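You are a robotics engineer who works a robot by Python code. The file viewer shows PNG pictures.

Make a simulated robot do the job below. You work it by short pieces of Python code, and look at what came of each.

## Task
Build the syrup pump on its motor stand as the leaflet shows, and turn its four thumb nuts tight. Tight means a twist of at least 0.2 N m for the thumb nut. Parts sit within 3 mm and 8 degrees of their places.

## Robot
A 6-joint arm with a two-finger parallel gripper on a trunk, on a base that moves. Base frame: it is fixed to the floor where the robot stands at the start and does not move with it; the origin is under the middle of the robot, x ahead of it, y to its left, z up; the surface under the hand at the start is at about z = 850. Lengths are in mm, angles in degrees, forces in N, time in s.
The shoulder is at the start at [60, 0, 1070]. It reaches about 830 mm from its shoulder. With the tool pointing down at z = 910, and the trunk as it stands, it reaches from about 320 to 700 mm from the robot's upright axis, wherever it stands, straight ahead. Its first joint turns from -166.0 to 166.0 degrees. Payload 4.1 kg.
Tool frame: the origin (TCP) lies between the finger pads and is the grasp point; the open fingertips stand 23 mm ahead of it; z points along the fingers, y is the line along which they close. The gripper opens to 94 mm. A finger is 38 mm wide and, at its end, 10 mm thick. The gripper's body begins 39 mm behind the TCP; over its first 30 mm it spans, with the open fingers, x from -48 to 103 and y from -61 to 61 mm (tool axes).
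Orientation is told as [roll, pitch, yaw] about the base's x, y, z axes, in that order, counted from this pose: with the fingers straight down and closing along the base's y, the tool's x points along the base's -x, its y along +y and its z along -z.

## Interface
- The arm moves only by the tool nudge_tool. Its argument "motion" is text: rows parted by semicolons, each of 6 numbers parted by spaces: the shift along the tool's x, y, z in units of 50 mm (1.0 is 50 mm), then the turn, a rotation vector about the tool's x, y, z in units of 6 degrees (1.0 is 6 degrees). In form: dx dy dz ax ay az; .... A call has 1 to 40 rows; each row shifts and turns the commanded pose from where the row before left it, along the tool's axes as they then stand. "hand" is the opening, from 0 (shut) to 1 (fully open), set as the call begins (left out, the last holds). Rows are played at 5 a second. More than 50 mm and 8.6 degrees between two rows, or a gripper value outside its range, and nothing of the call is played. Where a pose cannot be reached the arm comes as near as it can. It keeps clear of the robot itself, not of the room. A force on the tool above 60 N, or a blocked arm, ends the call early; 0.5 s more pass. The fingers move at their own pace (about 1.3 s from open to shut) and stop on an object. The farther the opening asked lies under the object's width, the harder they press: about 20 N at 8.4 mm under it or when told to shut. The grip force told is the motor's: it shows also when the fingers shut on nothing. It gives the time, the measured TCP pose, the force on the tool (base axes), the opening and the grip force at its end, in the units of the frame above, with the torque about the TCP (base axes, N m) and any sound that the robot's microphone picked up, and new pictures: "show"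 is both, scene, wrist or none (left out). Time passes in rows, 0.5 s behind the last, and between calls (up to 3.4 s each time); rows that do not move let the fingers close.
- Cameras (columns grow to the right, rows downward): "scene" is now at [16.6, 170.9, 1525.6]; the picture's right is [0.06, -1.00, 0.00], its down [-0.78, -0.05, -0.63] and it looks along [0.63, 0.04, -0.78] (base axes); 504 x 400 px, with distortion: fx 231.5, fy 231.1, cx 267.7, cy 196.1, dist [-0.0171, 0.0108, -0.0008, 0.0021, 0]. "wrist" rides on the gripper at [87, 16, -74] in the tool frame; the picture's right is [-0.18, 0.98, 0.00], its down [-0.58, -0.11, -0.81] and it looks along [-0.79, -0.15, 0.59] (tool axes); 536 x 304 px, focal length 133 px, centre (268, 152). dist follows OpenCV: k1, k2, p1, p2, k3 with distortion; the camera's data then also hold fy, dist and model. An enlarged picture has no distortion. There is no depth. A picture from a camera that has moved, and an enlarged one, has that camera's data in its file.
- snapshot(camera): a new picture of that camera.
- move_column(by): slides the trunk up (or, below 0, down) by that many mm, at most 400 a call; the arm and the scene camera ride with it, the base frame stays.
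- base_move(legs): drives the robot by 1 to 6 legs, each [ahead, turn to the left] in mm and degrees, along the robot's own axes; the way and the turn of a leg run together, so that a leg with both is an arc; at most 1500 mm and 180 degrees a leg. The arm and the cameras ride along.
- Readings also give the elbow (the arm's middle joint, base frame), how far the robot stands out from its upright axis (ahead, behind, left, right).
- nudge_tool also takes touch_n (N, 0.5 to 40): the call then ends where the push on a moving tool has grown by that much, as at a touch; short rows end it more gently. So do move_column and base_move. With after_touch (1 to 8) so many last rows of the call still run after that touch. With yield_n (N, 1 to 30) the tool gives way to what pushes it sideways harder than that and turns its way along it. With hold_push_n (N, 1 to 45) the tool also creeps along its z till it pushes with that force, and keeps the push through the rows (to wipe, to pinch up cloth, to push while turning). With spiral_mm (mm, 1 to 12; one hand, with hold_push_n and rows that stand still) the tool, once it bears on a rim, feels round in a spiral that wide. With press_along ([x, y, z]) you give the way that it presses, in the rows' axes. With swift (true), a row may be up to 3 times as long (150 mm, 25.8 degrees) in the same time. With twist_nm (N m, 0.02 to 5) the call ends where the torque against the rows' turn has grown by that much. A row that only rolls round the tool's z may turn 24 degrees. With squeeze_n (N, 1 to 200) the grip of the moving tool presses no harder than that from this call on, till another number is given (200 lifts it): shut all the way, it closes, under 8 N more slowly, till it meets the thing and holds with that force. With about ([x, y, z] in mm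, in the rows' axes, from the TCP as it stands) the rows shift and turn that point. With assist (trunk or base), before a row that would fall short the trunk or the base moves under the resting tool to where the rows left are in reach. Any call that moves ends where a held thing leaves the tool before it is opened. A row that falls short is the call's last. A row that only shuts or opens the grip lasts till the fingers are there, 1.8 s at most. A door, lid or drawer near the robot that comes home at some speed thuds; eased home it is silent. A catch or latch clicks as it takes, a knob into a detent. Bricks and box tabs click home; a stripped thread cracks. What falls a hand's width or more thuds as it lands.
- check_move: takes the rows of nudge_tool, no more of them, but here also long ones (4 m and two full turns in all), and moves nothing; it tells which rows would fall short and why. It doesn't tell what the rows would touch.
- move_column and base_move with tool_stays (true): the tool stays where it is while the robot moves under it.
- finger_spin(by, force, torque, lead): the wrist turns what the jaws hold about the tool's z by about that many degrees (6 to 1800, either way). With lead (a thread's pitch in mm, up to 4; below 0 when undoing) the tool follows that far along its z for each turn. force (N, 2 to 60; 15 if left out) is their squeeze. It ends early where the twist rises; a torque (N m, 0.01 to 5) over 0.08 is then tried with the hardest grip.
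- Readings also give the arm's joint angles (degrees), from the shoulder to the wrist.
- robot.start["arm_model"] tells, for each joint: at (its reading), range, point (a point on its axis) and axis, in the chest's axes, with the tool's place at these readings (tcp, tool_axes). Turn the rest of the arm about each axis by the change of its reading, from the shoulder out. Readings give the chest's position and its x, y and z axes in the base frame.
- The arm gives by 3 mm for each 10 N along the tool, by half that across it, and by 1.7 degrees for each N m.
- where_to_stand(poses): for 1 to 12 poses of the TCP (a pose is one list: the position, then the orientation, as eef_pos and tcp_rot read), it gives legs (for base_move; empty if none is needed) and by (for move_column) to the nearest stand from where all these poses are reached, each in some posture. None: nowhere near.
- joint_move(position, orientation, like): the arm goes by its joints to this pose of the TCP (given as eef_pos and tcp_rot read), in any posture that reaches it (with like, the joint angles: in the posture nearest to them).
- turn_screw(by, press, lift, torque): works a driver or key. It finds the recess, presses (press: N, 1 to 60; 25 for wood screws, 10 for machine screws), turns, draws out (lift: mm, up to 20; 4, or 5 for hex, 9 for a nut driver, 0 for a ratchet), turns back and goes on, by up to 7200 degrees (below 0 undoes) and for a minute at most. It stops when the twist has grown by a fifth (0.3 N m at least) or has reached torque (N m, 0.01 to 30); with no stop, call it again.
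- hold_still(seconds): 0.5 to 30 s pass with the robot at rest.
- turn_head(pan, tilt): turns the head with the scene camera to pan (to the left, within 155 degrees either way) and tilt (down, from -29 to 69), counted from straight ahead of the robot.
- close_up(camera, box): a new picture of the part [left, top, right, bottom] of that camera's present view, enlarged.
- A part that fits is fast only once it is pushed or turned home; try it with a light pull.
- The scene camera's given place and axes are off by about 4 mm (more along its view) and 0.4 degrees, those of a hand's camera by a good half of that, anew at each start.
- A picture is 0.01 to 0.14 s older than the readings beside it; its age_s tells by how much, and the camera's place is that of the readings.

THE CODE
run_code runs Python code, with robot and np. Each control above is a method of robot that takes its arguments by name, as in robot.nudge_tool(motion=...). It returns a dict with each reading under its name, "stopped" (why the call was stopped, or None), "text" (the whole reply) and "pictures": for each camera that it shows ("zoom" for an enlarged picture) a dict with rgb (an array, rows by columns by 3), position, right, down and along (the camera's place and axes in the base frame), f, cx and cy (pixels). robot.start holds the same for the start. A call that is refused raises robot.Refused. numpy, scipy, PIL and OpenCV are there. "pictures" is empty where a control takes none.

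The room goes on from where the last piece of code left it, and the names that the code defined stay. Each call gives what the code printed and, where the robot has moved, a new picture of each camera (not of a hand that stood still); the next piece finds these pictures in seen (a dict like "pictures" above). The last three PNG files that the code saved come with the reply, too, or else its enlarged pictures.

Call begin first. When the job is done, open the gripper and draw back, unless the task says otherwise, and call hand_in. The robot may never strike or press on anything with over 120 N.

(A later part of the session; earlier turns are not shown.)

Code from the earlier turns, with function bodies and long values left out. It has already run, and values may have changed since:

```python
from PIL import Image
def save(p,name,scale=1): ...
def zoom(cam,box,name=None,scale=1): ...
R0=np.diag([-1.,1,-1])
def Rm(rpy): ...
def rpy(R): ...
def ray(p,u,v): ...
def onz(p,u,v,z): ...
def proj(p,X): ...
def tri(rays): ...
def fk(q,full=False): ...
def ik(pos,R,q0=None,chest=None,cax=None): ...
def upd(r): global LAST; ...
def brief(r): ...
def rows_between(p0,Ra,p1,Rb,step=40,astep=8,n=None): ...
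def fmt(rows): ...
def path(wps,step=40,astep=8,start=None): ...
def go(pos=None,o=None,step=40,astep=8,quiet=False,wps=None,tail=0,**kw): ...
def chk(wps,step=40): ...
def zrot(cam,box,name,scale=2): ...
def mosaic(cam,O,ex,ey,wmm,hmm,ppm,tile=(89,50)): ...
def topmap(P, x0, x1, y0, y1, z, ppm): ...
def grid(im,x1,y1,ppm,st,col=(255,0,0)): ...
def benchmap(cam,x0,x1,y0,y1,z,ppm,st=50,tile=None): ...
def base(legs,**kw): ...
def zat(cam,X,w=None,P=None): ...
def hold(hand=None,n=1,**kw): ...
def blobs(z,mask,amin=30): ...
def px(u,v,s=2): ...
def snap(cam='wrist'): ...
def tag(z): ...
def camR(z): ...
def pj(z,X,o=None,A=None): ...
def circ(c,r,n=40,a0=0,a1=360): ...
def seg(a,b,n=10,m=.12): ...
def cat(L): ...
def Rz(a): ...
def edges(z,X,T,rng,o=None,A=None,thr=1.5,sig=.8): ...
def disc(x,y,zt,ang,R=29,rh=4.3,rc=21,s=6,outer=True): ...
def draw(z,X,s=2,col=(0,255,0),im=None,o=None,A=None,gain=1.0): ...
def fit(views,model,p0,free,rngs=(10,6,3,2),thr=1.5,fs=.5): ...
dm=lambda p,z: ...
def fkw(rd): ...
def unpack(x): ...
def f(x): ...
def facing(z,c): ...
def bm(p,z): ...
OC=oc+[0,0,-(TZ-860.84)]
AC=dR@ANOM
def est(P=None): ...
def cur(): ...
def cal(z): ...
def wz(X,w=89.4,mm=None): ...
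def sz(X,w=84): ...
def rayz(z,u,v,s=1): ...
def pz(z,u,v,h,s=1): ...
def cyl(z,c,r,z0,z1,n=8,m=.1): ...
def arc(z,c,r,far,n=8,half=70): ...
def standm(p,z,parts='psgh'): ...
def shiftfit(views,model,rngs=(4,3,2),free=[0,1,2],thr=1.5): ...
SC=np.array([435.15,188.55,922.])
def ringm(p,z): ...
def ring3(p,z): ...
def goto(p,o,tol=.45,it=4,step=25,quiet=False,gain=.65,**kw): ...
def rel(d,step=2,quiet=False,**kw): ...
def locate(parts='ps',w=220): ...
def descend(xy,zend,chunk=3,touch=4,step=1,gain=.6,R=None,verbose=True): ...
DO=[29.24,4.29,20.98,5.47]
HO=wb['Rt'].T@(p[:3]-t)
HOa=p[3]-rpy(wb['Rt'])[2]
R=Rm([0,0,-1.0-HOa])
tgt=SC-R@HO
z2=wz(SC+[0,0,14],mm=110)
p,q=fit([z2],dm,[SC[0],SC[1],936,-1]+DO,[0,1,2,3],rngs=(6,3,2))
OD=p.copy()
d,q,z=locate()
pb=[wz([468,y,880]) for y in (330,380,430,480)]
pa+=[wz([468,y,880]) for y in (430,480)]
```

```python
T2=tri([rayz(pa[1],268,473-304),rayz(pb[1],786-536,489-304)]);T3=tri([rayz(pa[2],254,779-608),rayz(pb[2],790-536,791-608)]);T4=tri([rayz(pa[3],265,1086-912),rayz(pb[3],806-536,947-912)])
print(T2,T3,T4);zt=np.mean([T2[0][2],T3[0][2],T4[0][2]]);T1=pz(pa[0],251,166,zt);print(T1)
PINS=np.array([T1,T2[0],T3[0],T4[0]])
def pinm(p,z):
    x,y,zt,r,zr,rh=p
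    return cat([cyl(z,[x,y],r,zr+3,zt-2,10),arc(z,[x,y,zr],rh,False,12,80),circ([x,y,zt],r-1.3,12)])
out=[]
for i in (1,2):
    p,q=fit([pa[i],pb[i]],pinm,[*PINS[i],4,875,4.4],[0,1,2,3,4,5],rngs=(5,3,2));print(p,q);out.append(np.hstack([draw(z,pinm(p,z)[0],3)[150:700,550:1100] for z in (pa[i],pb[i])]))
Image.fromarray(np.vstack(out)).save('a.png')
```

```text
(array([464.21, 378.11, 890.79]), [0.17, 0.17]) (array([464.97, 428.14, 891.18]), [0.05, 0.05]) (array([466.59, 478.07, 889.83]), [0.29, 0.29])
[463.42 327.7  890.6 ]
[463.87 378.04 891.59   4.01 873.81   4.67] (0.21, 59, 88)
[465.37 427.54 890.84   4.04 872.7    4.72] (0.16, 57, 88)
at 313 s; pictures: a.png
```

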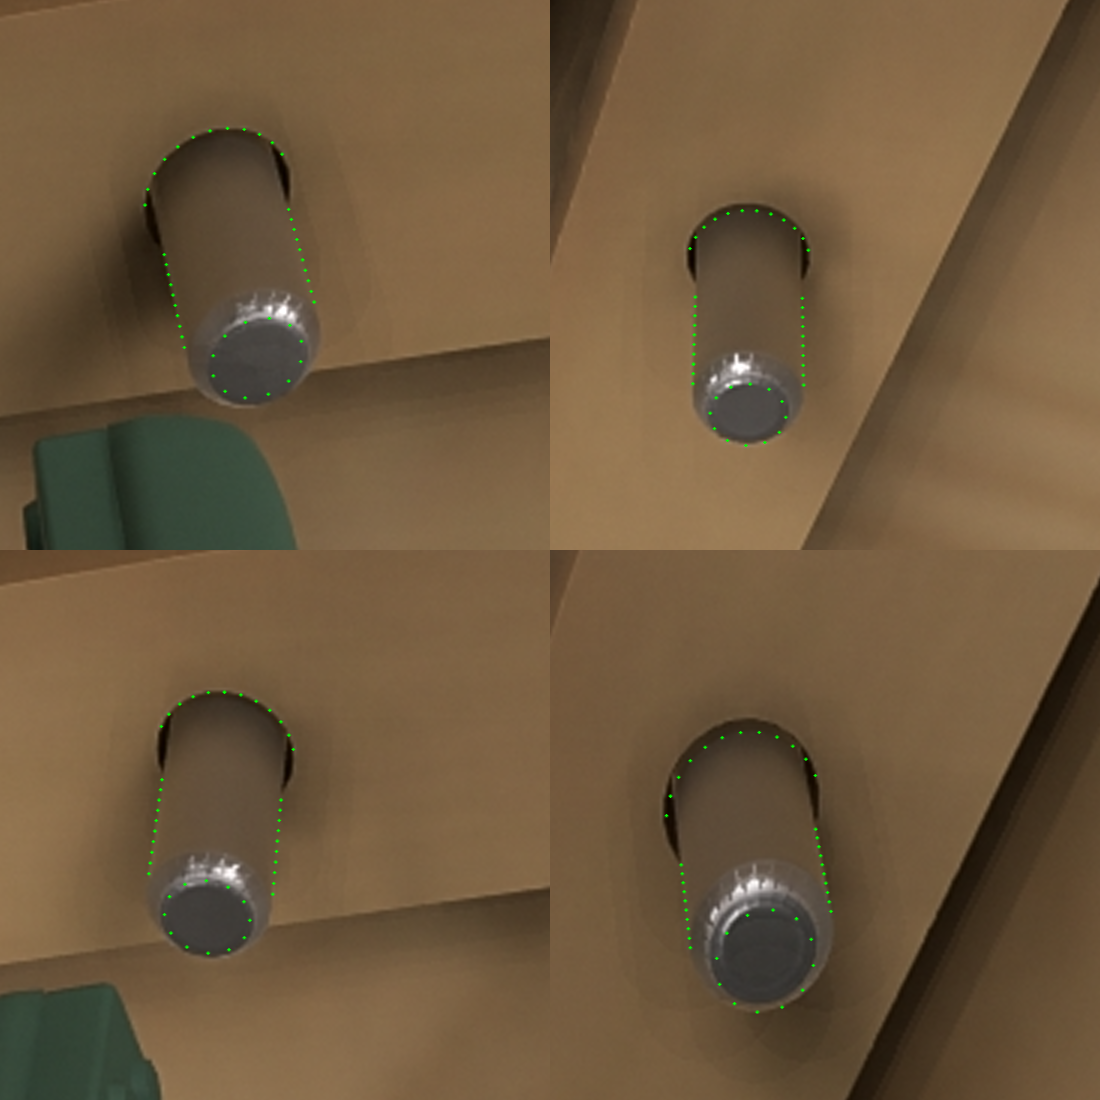

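```python
def pickpin(P,off):
    x,y=P[0]+off,P[1]
    go([x,y,935],[0,0,0],quiet=True,step=30,hand=0.22,tail=1)
    z=wz([P[0],P[1],882]);p,q=fit([z],pinm,[P[0],P[1],891,4,873.5,4.7],[0,1],rngs=(8,4,2));print('pin',p[:2],q)
    descend([p[0]+off,p[1]],902.5,chunk=11,step=3,verbose=False);t0=est()[0]
    r=hold(0,squeeze_n=20,n=2);t1=est()[0];print('grip at',t0,t1)
    rel([0,0,16],step=2,touch_n=8,quiet=True);rel([0,0,30],step=10)
    return t1,p
t1,pp=pickpin(PINS[0],8)
wb=wz(est()[0]+[-8,0,-26]);Image.fromarray(draw(wb,np.zeros((0,3)),gain=1.6)).save('a.png')
```

```text
pin [463.28 327.93] (0.14, 31, 44)
t 319.1 pos [471.8, 327.7, 902.0] rot [-0.2, -0.1, -0.1] F [0.1, 0.3, -0.6] M [0.02, 0.01, 0.01] w 6.7 g 19.6 | stop: None
    mean force: [-0.04, -0.11, -0.12] / joints allow a turn about the tool's z of: [140.0, -200.0]
grip at [471.46 327.75 902.57] [471.35 327.72 902.01]
now [471.3  328.01 948.12] [-0.38 -0.23 -0.09] F [-0.1, 0.8, -0.6] M [0.0, 0.01, -0.03] w 6.7
at 322 s; pictures: scene, wrist, a.png
```

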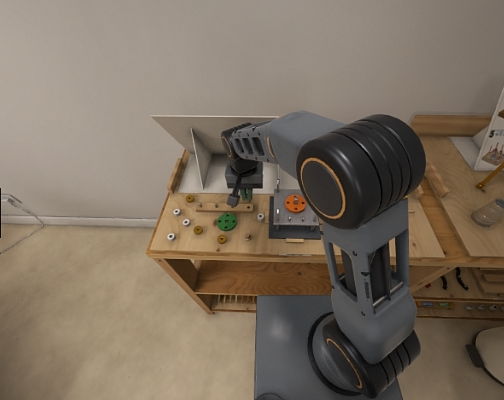

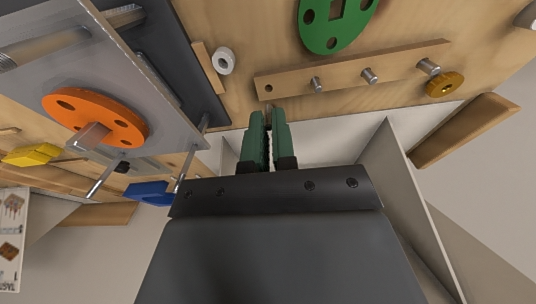

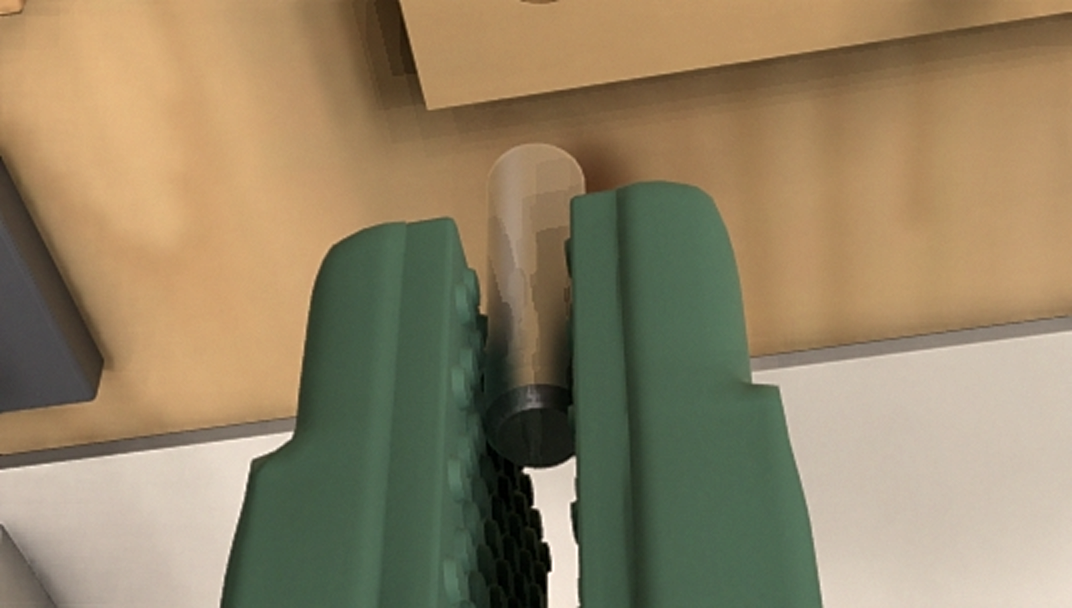

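```python
def toolview(z):
    """the same picture with the camera expressed in a z-up hand frame (x,y as base axes at yaw 0, origin TCP)"""
    y=dict(z);y['o']=R0@OC;y['A']=R0@AC;return y
def heldpin(p,z):
    x,y,zt,L=p
    return cat([arc(z,[x,y,zt],3.0,True,10,60),arc(z,[x,y,zt-1],4,False,10,50),arc(z,[x,y,zt-L+1],4,False,14,80),cyl(z,[x,y],4,zt-L+1,zt-L+8,6)])
tv=toolview(wb)
p,q=fit([tv],heldpin,[-8,0,891-902.2,29],[0,1,3],rngs=(6,4,2),thr=1.);print(p,q);HP=p.copy()
Image.fromarray(draw(tv,heldpin(p,tv)[0],3,gain=1.6)[100:800,450:1150]).save('a.png')
go([440,340,1030],[0,0,90],quiet=True,tail=1)
s=sz(est()[0]+[0,0,-25]);save(s,'b.png',3)
```

```text
[ -8.07   0.03 -11.2   30.2 ] (0.36, 36, 46)
at 325 s; pictures: scene, wrist, a.png, b.png
```

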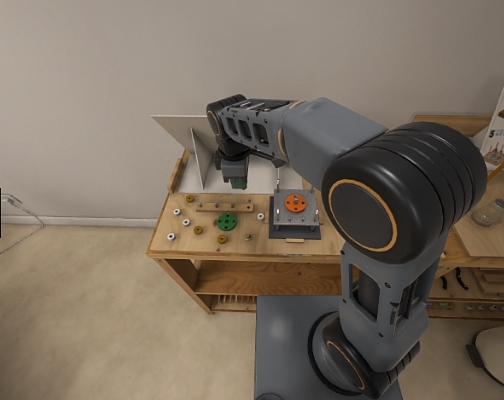

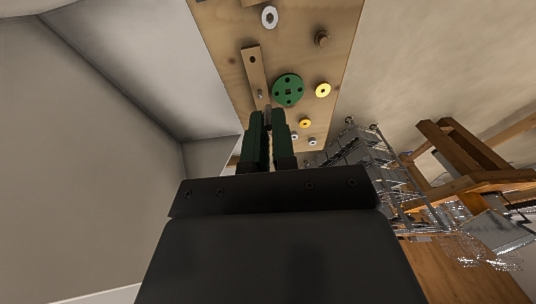

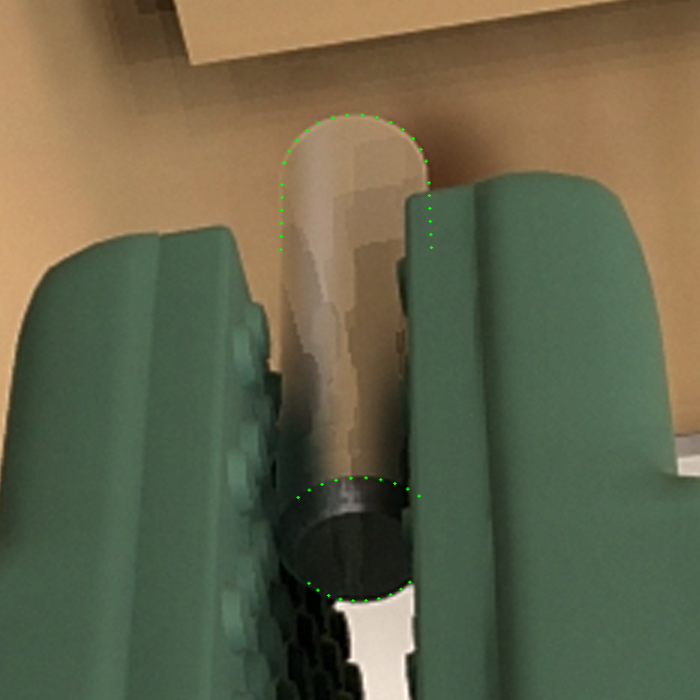

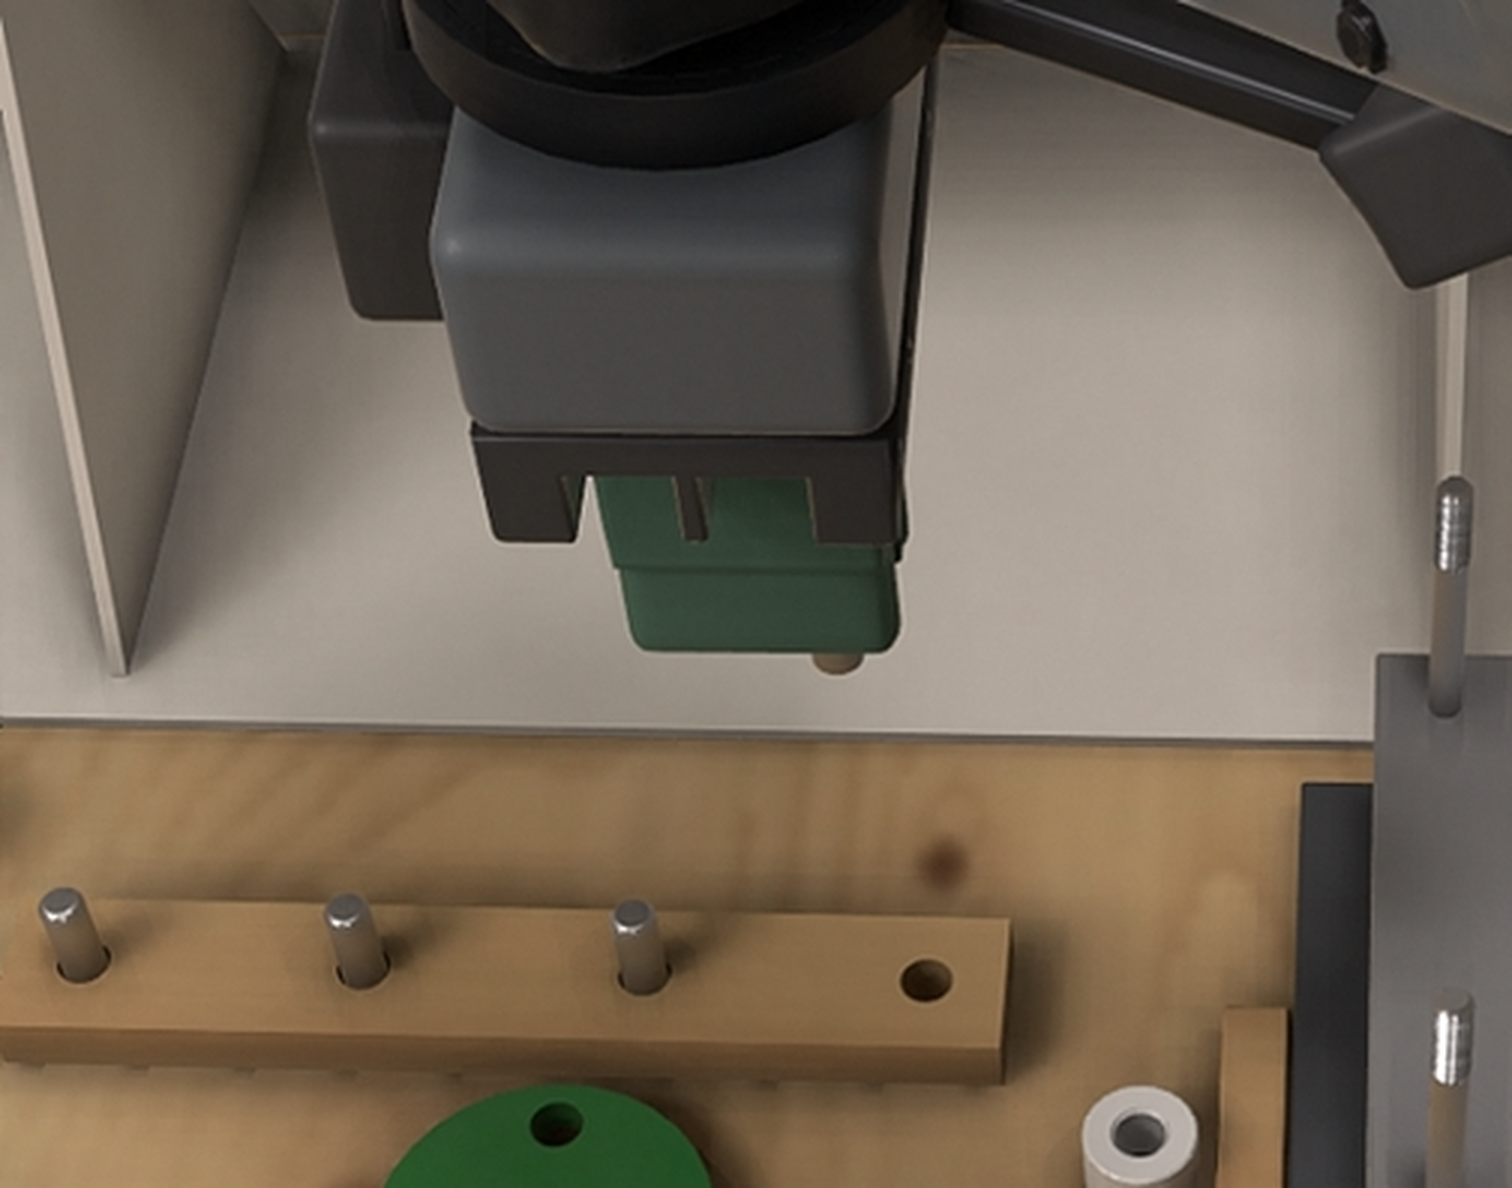

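```python
OD=np.r_[435.3,189.0,936.7,-1.05,DO]
def seedisc(model=dm,P=None,mm=120):
    P=OD if P is None else P
    z=wz(P[:3],mm=mm)
    p,q=fit([z],model,P,[0,1,3],rngs=(5,3,2));p2,q2=fit([z],model,p,[0,1,2,3],rngs=(2,2))
    return (p+p2)/2,p,p2,q2,z
def hole(P,k,r=20.98): return P[:3]+Rz(P[3]+90*k)@[r,0,0]
def tip(H):
    t,R=est();return t+R@R0@H
def align(k,H,zh,yaw,n=4,tol=.25,model=dm,P=None):
    R=Rm([0,0,yaw])
    for i in range(n):
        pm,p,p2,q,z=seedisc(model,P);e=hole(pm,k)-tip(H);e[2]+=zh
        print('  disc',p[:4],p2[:3],q,'to go',e,'rot',rpy(est()[1]))
        if np.linalg.norm(e[:2])<tol or i==n-1: break
        rel(e*[.7,.7,1],quiet=True,tail=1,step=2)
    return e,z
Htip=np.array([HP[0],HP[1],HP[2]-29.2]);R=Rm([0,0,0]);tg=hole(OD,0)-R@R0@Htip
go(wps=[([440,320,1035],[0,0,0]),([tg[0],tg[1],1035],R)],quiet=True,step=30)
goto(tg+[0,0,9],R,step=10,it=2);goto(tg+[0,0,3],R,step=2,it=1)
e,z=align(0,Htip,2,0)
im=draw(z,dm(OD,0)[0],gain=1.4);Image.fromarray(im).save('a.png')
```

```text
at [464.24 188.46 984.87] [-0.23 -0.26  0.17] err [-0.11 -0.12 -1.23] tries 2 F [-0.5, 0.5, 0.9] w 6.7
at [465.58 188.55 980.87] [0.22 0.25 0.25] err [ 1.23 -0.03  0.77] tries 1 F [-0.5, 0.0, -0.2] w 6.7
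  disc [435.5  188.88 936.7   -0.99] [435.39 188.9  936.96] (0.29, 109, 172) to go [-0.91 -0.18 -1.67] rot [0.22 0.25 0.25]
  disc [435.72 189.2  936.7   -1.06] [435.54 189.25 937.18] (0.32, 109, 172) to go [ 0.25 -0.23 -0.69] rot [0.24 0.2  0.19]
  disc [435.09 189.14 936.7   -1.05] [434.99 189.16 936.94] (0.31, 113, 172) to go [ 0.17 -0.31  0.59] rot [0.17 0.24 0.14]
  disc [435.02 189.14 936.7   -1.02] [434.9  189.17 936.99] (0.34, 108, 172) to go [ 0.17 -0.28  0.6 ] rot [0.17 0.24 0.14]
at 333 s; pictures: scene, wrist, a.png
```

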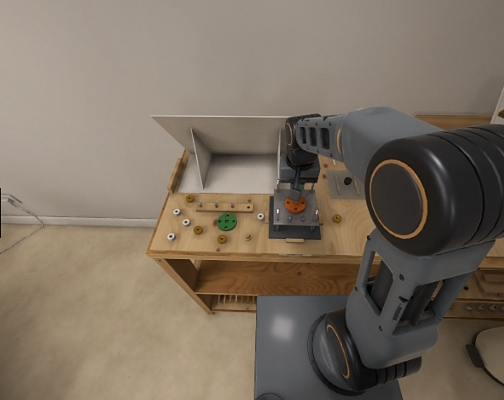

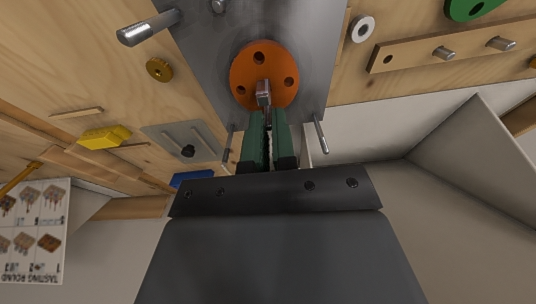

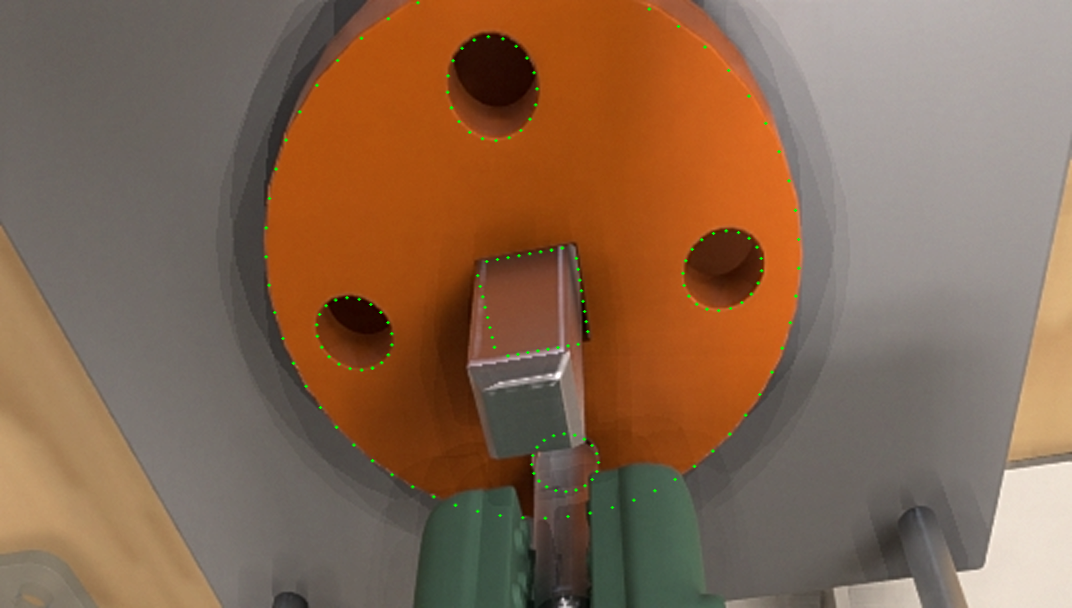

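```python
r=rel([0.1,-0.2,-11],step=.5,touch_n=3);print(r['stopped']);print('tip',tip(Htip))
```

```text
t 338.6 pos [464.9, 188.2, 968.8] rot [0.3, 0.2, 0.2] F [0.4, -0.6, -0.1] M [-0.02, -0.03, 0.0] w 6.7 g 20.0 | stop: stopped in row 23: the force on the tool changed by as much as was asked; the commanded pose now lies on the row's line, as far along as the tool got
    joints allow a turn about the tool's z of: [150.0, -180.0] / stopped in row 23: the force on the tool changed by as much as was asked; the commanded pose now lies on the row's line, as far along as the tool got
now [464.6  188.47 968.53] [0.19 0.25 0.22] F [0.4, -0.6, -0.1] M [-0.02, -0.03, 0.0] w 6.7 STOP
stopped in row 23: the force on the tool changed by as much as was asked; the commanded pose now lies on the row's line, as far along as the tool got
tip [456.35 188.61 928.17]
at 339 s; pictures: scene, wrist
```

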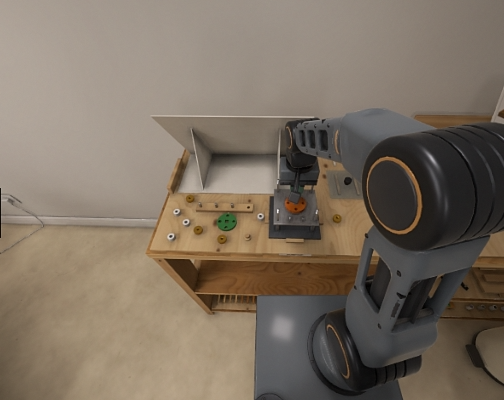

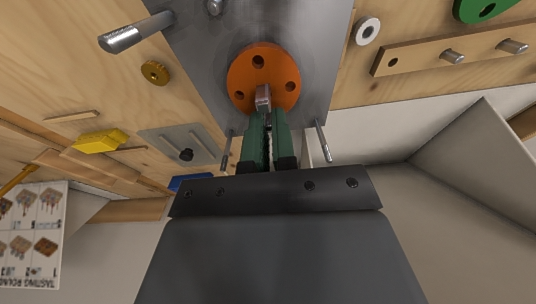

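```python
r=hold(0.17,n=3);rel([0,0,35],step=6)
z=wz([456,188,945],mm=100);a=draw(z,np.zeros((0,3)),gain=1.4)
go(wps=[([464,188,1030],None),([455,370,1030],[0,0,0])],quiet=True,step=35)
t1,pp=pickpin(PINS[1],-8)
def inhandpin(t1,x0):
    wb=wz(est()[0]+[x0,0,-26]);tv=toolview(wb)
    p,q=fit([tv],heldpin,[x0,0,891-t1[2],30.2],[0,1],rngs=(6,4,2),thr=1.)
    p2,q2=fit([tv],heldpin,p,[0,1,3],rngs=(3,2),thr=1.);print('in hand',p,q,p2,q2)
    return p,draw(tv,heldpin(p,tv)[0],gain=1.6)
HP,b=inhandpin(t1,pp[0]-t1[0]);Image.fromarray(np.vstack([a,b])).save('a.png')
```

```text
t 339.8 pos [464.9, 188.3, 968.8] rot [0.3, 0.3, -0.1] F [0.3, 0.6, 0.6] M [0.01, 0.03, -0.01] w 15.9 g 0.0 | stop: None
    mean force: [0.37, -0.08, 0.23] / joints allow a turn about the tool's z of: [150.0, -180.0]
now [ 463.87  188.3  1003.12] [ 0.19  0.25 -0.28] F [-0.3, -0.2, 0.5] M [-0.02, 0.03, 0.0] w 15.9 
pin [463.83 378.18] (0.1, 35, 44)
t 348.8 pos [456.7, 378.2, 902.0] rot [0.3, -0.2, -0.2] F [0.1, -0.6, -0.2] M [-0.01, 0.01, 0.03] w 6.8 g 19.4 | stop: None
    mean force: [-0.08, -0.54, -0.07] / joints allow a turn about the tool's z of: [130.0, -210.0]
grip at [456.47 378.16 902.59] [456.33 378.66 902.87]
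now [456.23 378.28 949.2 ] [ 0.21 -0.09 -0.21] F [0.0, -0.3, -0.1] M [-0.03, 0.03, 0.03] w 6.8 
in hand [  7.99   0.09 -11.87  30.2 ] (0.19, 15, 46) [  8.06   0.13 -11.87  30.31] (0.12, 17, 46)
at 352 s; pictures: scene, wrist, a.png
```

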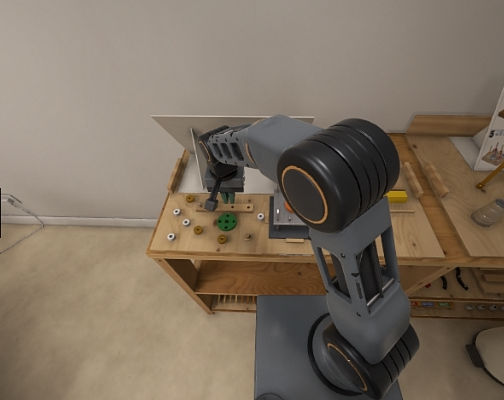

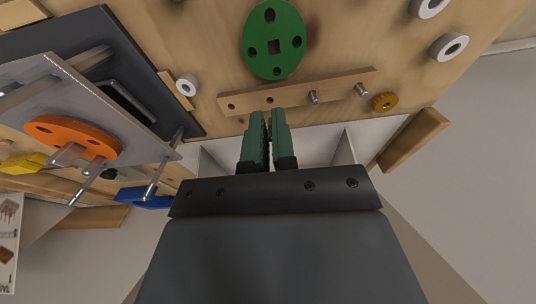

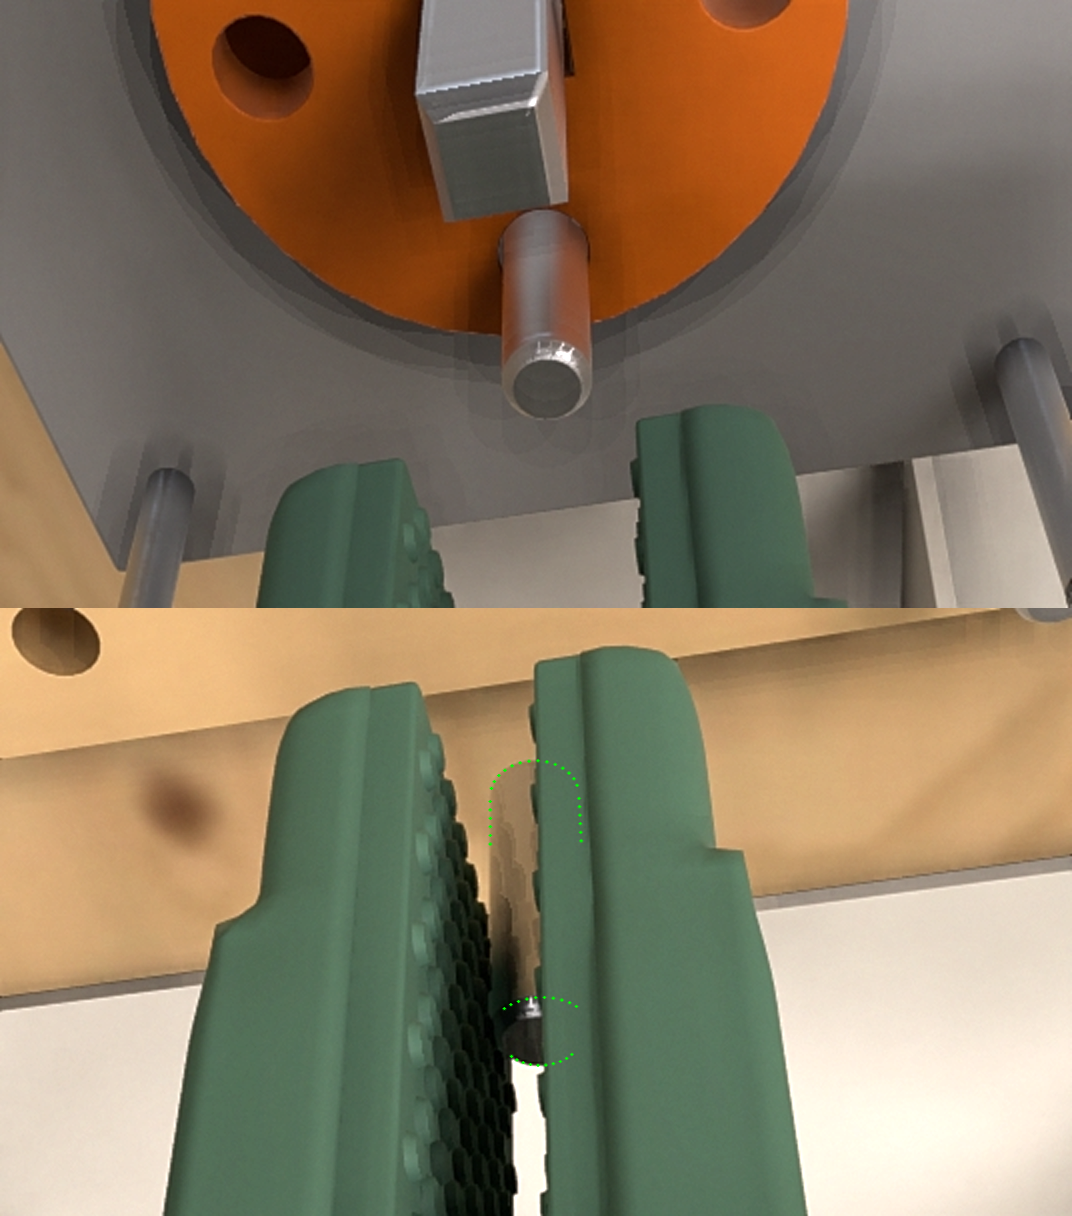

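```python
def overhole(k,yaw,Htip,via=[440,320,1035]):
    R=Rm([0,0,yaw]);tg=hole(OD,k)-R@R0@Htip
    t=est()[0]
    go(wps=[([t[0]-10,t[1],1035],None),([tg[0],tg[1],1035],R)],quiet=True,step=35)
    goto(tg+[0,0,9],R,step=10,it=2,quiet=True);goto(tg+[0,0,3],R,step=2,it=1)
    e,z=align(k,Htip,2,yaw);return z
Htip=np.array([HP[0],HP[1],HP[2]-29.2]);z=overhole(2,0,Htip)
print(locate()[:2])
Image.fromarray(draw(z,dm(OD,0)[0],gain=1.4)).save('a.png')
```

```text
at [406.34 189.83 979.82] [-0.33  0.08  0.36] err [ 0.01  0.53 -0.95] tries 1 F [-0.2, -0.2, 0.3] w 6.8
  disc [434.61 188.98 936.7   -0.51] [434.54 188.98 936.77] (0.26, 47, 172) to go [-0.68 -0.57 -0.  ] rot [-0.33  0.08  0.36]
  disc [434.73 188.8  936.7    0.03] [434.6  188.78 936.83] (0.22, 41, 172) to go [-0.35  0.35  0.03] rot [-0.44  0.09  0.23]
  disc [434.56 188.75 936.7   -0.27] [434.52 188.76 936.77] (0.34, 49, 172) to go [-0.47  0.33 -0.02] rot [-0.45  0.08  0.24]
  disc [434.53 188.74 936.7   -0.36] [434.53 188.75 936.69] (0.34, 46, 172) to go [-0.5   0.35 -0.05] rot [-0.45  0.08  0.24]
(array([ 0.48,  0.32, -0.33]), (0.37, 120, 208))
at 359 s; pictures: scene, wrist, a.png
```

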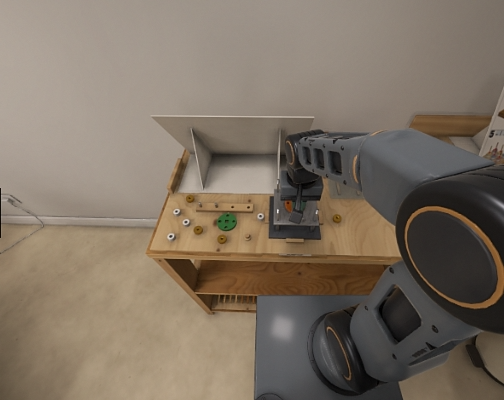

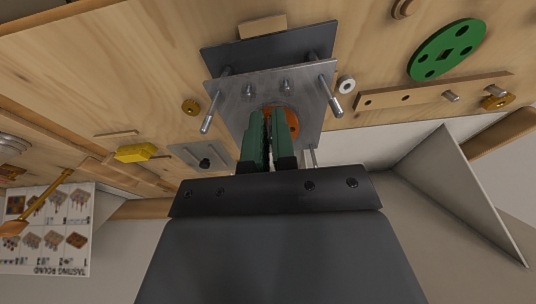

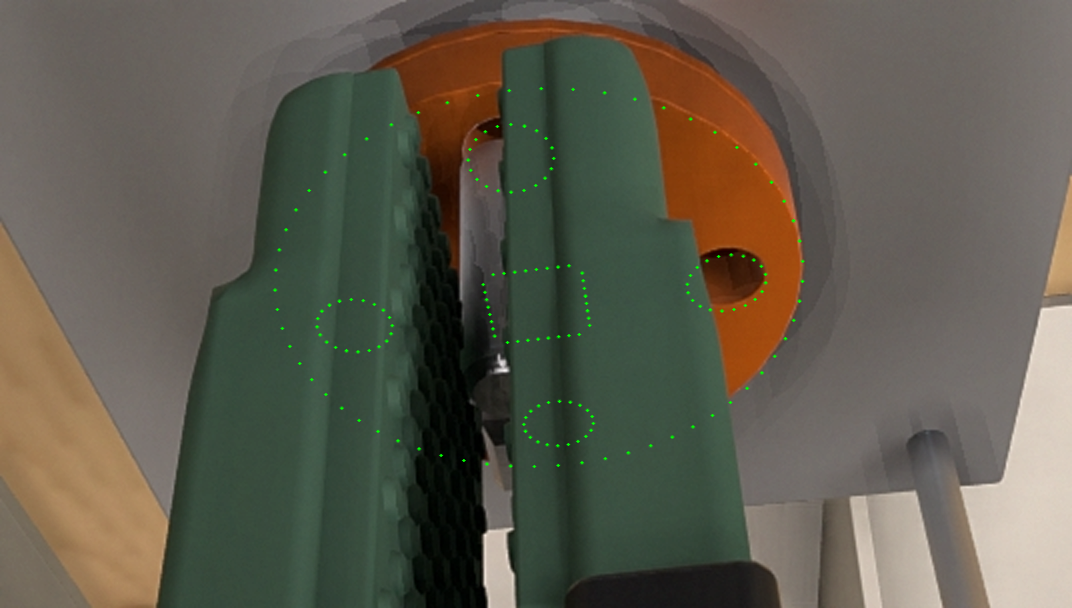

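```python
def insertpin(Htip,d=(0,0)):
    r=rel([d[0],d[1],926.5-tip(Htip)[2]],step=.5,touch_n=3,quiet=True);print('tip',tip(Htip),'F',r['wrist_force']);return r
r=insertpin(Htip,(0,.2))
```

```text
t 362.7 pos [407.2, 188.5, 973.0] rot [-0.3, -0.2, 0.3] F [1.1, -0.4, -0.4] M [-0.01, -0.03, 0.01] w 6.8 g 20.2 | stop: stopped in row 15: the force on the tool changed by as much as was asked; the commanded pose now lies on the row's line, as far along as the tool got
    joints allow a turn about the tool's z of: [150.0, -190.0] / stopped in row 15: the force on the tool changed by as much as was asked; the commanded pose now lies on the row's line, as far along as the tool got
tip [414.7  189.19 932.47] F [1.1, -0.4, -0.4]
at 363 s; pictures: scene, wrist
```

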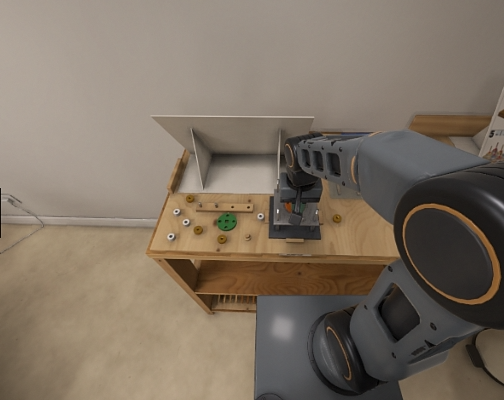

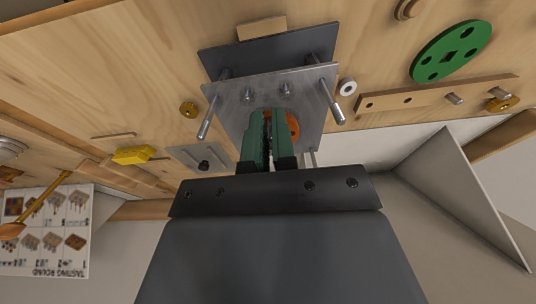

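```python
r=rel([-0.5,0,-6.5],step=.5,touch_n=5,quiet=True);print('tip',tip(Htip),'F',r['wrist_force'])
z=wz(hole(OD,2)+[0,0,8]);Image.fromarray(draw(z,np.zeros((0,3)),gain=1.5)).save('a.png')
```

```text
t 366.1 pos [405.9, 189.3, 970.6] rot [-0.3, -0.2, 0.3] F [-0.3, -0.4, 0.6] M [0.03, 0.0, 0.0] w 6.8 g 19.7 | stop: stopped in row 14: the force on the tool changed by as much as was asked; the commanded pose now lies on the row's line, as far along as the tool got
    joints allow a turn about the tool's z of: [150.0, -190.0] / stopped in row 14: the force on the tool changed by as much as was asked; the commanded pose now lies on the row's line, as far along as the tool got
tip [414.33 189.26 928.45] F [-0.3, -0.4, 0.6]
at 366 s; pictures: scene, wrist, a.png
```

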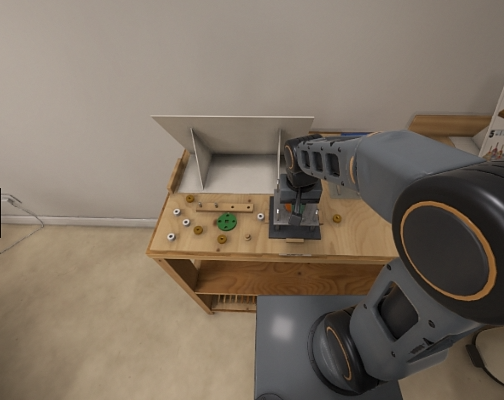

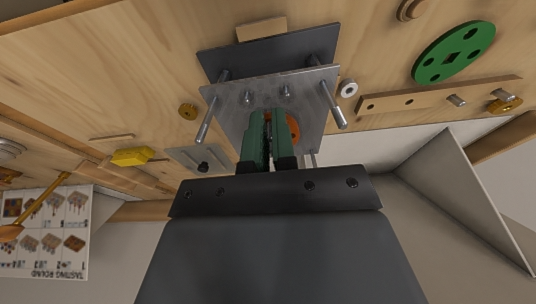

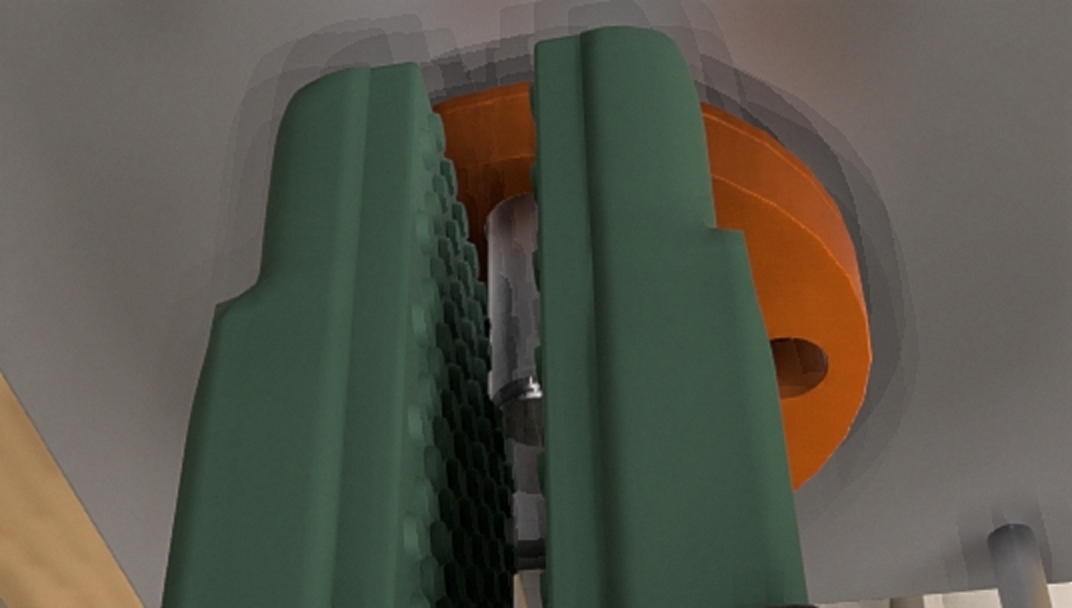

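```python
r=hold(0.17,n=3);rel([0,0,35],step=6)
go(wps=[([410,188,1030],None),([465,420,1030],[0,0,0])],quiet=True,step=35)
t1,pp=pickpin(PINS[2],8)
HP,b=inhandpin(t1,pp[0]-t1[0])
Htip=np.array([HP[0],HP[1],HP[2]-29.2]);z=overhole(1,90,Htip)
Image.fromarray(np.vstack([b,draw(z,dm(OD,0)[0],gain=1.4)])).save('a.png')
```

```text
t 367.2 pos [405.9, 189.4, 970.5] rot [-0.3, -0.2, 0.3] F [0.0, -0.5, 0.7] M [-0.03, 0.02, -0.02] w 15.5 g 0.0 | stop: None
    mean force: [-0.11, -0.1, 0.28] / joints allow a turn about the tool's z of: [150.0, -190.0]
now [ 405.99  189.85 1004.33] [-0.37 -0.25  0.36] F [0.4, 0.1, -0.1] M [0.02, 0.01, 0.01] w 15.5 
pin [465.07 428.06] (0.16, 35, 44)
t 376.6 pos [473.3, 428.5, 902.5] rot [0.1, -0.1, -0.2] F [-0.7, -0.7, 0.4] M [-0.04, 0.01, -0.01] w 6.7 g 19.7 | stop: None
    mean force: [0.09, -0.17, -0.12] / joints allow a turn about the tool's z of: [130.0, -210.0]
grip at [472.65 428.45 902.3 ] [472.65 428.44 902.29]
now [472.82 427.81 947.74] [ 0.08 -0.01 -0.32] F [0.1, -0.2, 0.0] M [0.0, 0.0, -0.04] w 6.7 
in hand [ -7.63   0.07 -11.29  30.2 ] (0.32, 23, 46) [ -7.7    0.09 -11.29  30.05] (0.27, 30, 46)
at [434.85 218.37 980.52] [-0.3  -0.02 89.99] err [-0.9   0.76  0.33] tries 1 F [-0.5, -0.5, -0.2] w 6.7
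  disc [434.4  188.45 936.7   -1.33] [434.41 188.51 936.55] (0.41, 77, 172) to go [-0.11 -1.3  -1.41] rot [-0.3  -0.02 89.99]
  disc [434.8  188.43 936.7   -1.43] [434.77 188.32 936.91] (0.38, 88, 172) to go [-0.01 -0.18 -0.5 ] rot [-0.16 -0.06 89.91]
at 387 s; pictures: scene, wrist, a.png
```

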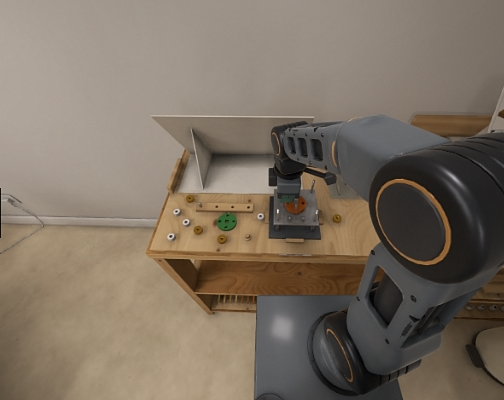

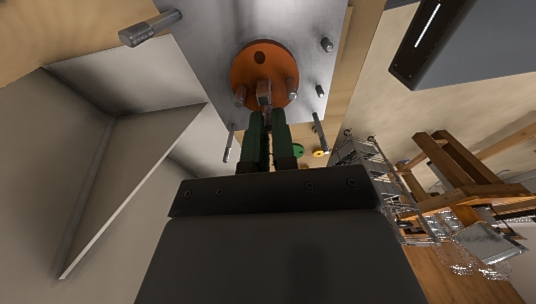

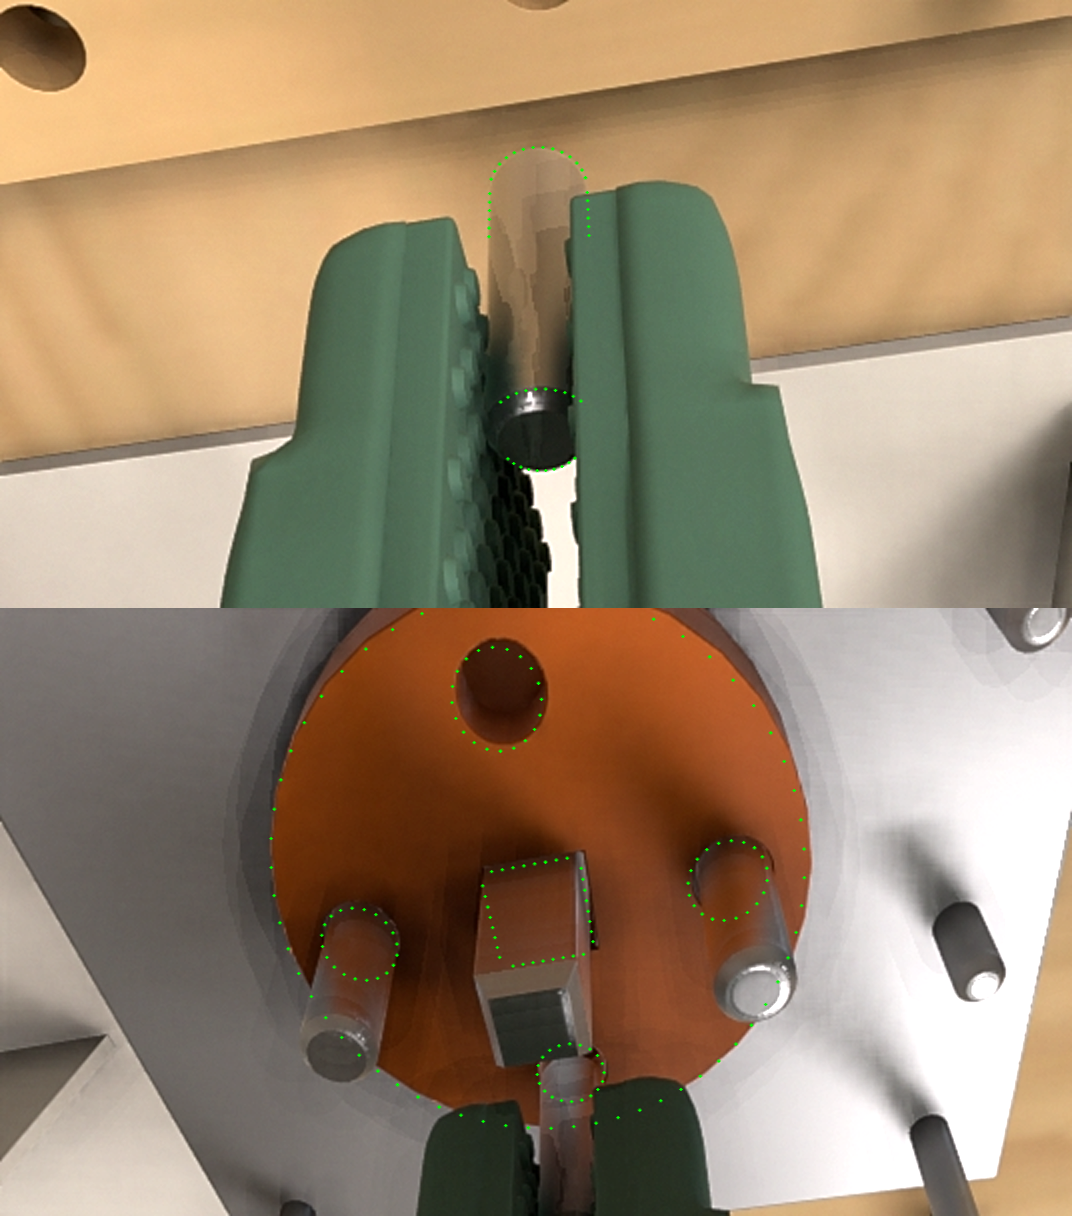

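```python
pm,p,p2,q,z=seedisc();print(p[:4],p2[:4],q,hole(pm,1)-tip(Htip));Image.fromarray(draw(z,dm(p2,0)[0],gain=1.4)).save('a.png')
def insertpin(Htip,d=(0,0),touch=4):
    r=rel([d[0],d[1],926.5-tip(Htip)[2]],step=.5,touch_n=touch,quiet=True);print('tip',tip(Htip),'F',r['wrist_force']);return r
r=insertpin(Htip)
```

```text
[434.81 188.43 936.7   -1.43] [434.79 188.33 936.91  -1.4 ] (0.36, 92, 172) [-0.   -0.17 -2.5 ]
t 392.2 pos [436.4, 216.6, 968.1] rot [-0.3, 0.0, 89.8] F [-0.1, -0.4, 1.1] M [0.0, -0.01, 0.0] w 6.7 g 19.8 | stop: stopped in row 26: the force on the tool changed by as much as was asked; the commanded pose now lies on the row's line, as far along as the tool got
    joints allow a turn about the tool's z of: [240.0, -100.0] / stopped in row 26: the force on the tool changed by as much as was asked; the commanded pose now lies on the row's line, as far along as the tool got
tip [436.04 209.53 928.25] F [-0.1, -0.4, 1.1]
at 392 s; pictures: scene, wrist, a.png
```

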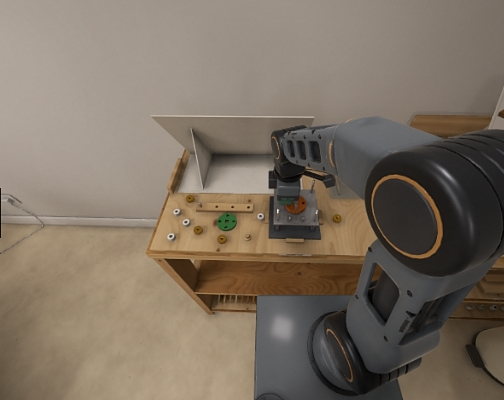

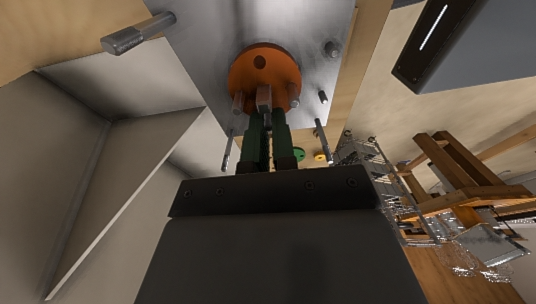

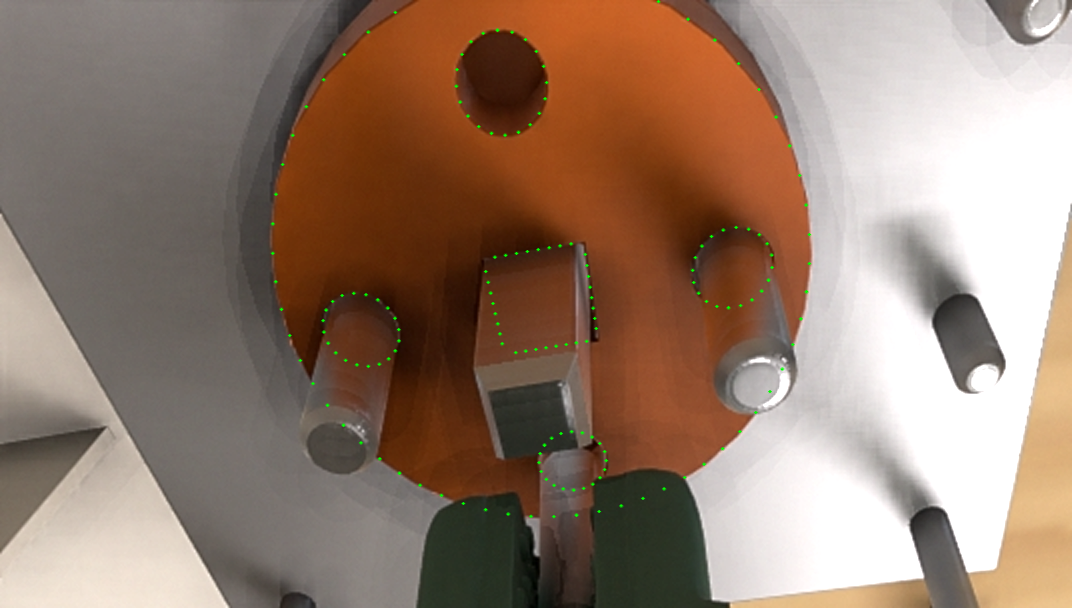

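```python
r=hold(0.17,n=3);rel([0,0,35],step=6)
go(wps=[([435,217,1030],None),([460,440,1030],[0,0,0]),([470,475,970],[0,0,0])],quiet=True,step=35)
t1,pp=pickpin(PINS[3],8)
HP,b=inhandpin(t1,pp[0]-t1[0])
OD[:2]=[435.1,188.7]
Htip=np.array([HP[0],HP[1],HP[2]-29.2]);z=overhole(3,-90,Htip)
Image.fromarray(np.vstack([b,draw(z,dm(OD,0)[0],gain=1.4)])).save('a.png')
```

```text
t 393.4 pos [436.3, 216.7, 968.1] rot [-0.3, 0.0, 89.8] F [-0.1, 0.2, 0.0] M [-0.03, -0.02, 0.02] w 15.7 g 0.2 | stop: None
    mean force: [0.11, -0.12, 0.08] / joints allow a turn about the tool's z of: [240.0, -100.0]
now [ 435.53  217.   1002.75] [-0.27  0.08 89.98] F [1.1, 0.3, 0.2] M [0.0, 0.0, 0.02] w 15.7 
pin [466.13 478.37] (0.14, 36, 44)
t 403.9 pos [473.2, 477.6, 902.3] rot [0.4, -0.1, 0.3] F [0.1, -1.2, -0.2] M [-0.05, 0.01, 0.02] w 6.7 g 20.2 | stop: None
    mean force: [0.04, -0.33, -0.29] / joints allow a turn about the tool's z of: [120.0, -210.0]
grip at [473.92 478.86 902.71] [474.   478.64 902.7 ]
now [474.13 478.4  948.32] [ 0.38 -0.2   0.16] F [-0.5, 0.6, -0.2] M [-0.04, 0.0, -0.02] w 6.7 
in hand [ -7.65  -0.1  -11.7   30.2 ] (0.25, 24, 46) [ -7.65  -0.09 -11.7   30.25] (0.18, 25, 46)
at [435.13 159.85 980.92] [  0.01  -0.02 -89.8 ] err [ 0.32 -0.22  0.32] tries 1 F [-1.0, -0.3, 0.2] w 6.7
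  disc [434.77 188.68 936.7   -1.89] [434.77 188.66 936.65] (0.27, 87, 172) to go [-0.95  0.21 -1.34] rot [  0.01  -0.02 -89.8 ]
  disc [435.36 188.88 936.7   -1.88] [435.36 188.94 936.74] (0.2, 84, 172) to go [-0.24  0.05  0.21] rot [ -0.03   0.04 -89.86]
at 414 s; pictures: scene, wrist, a.png
```

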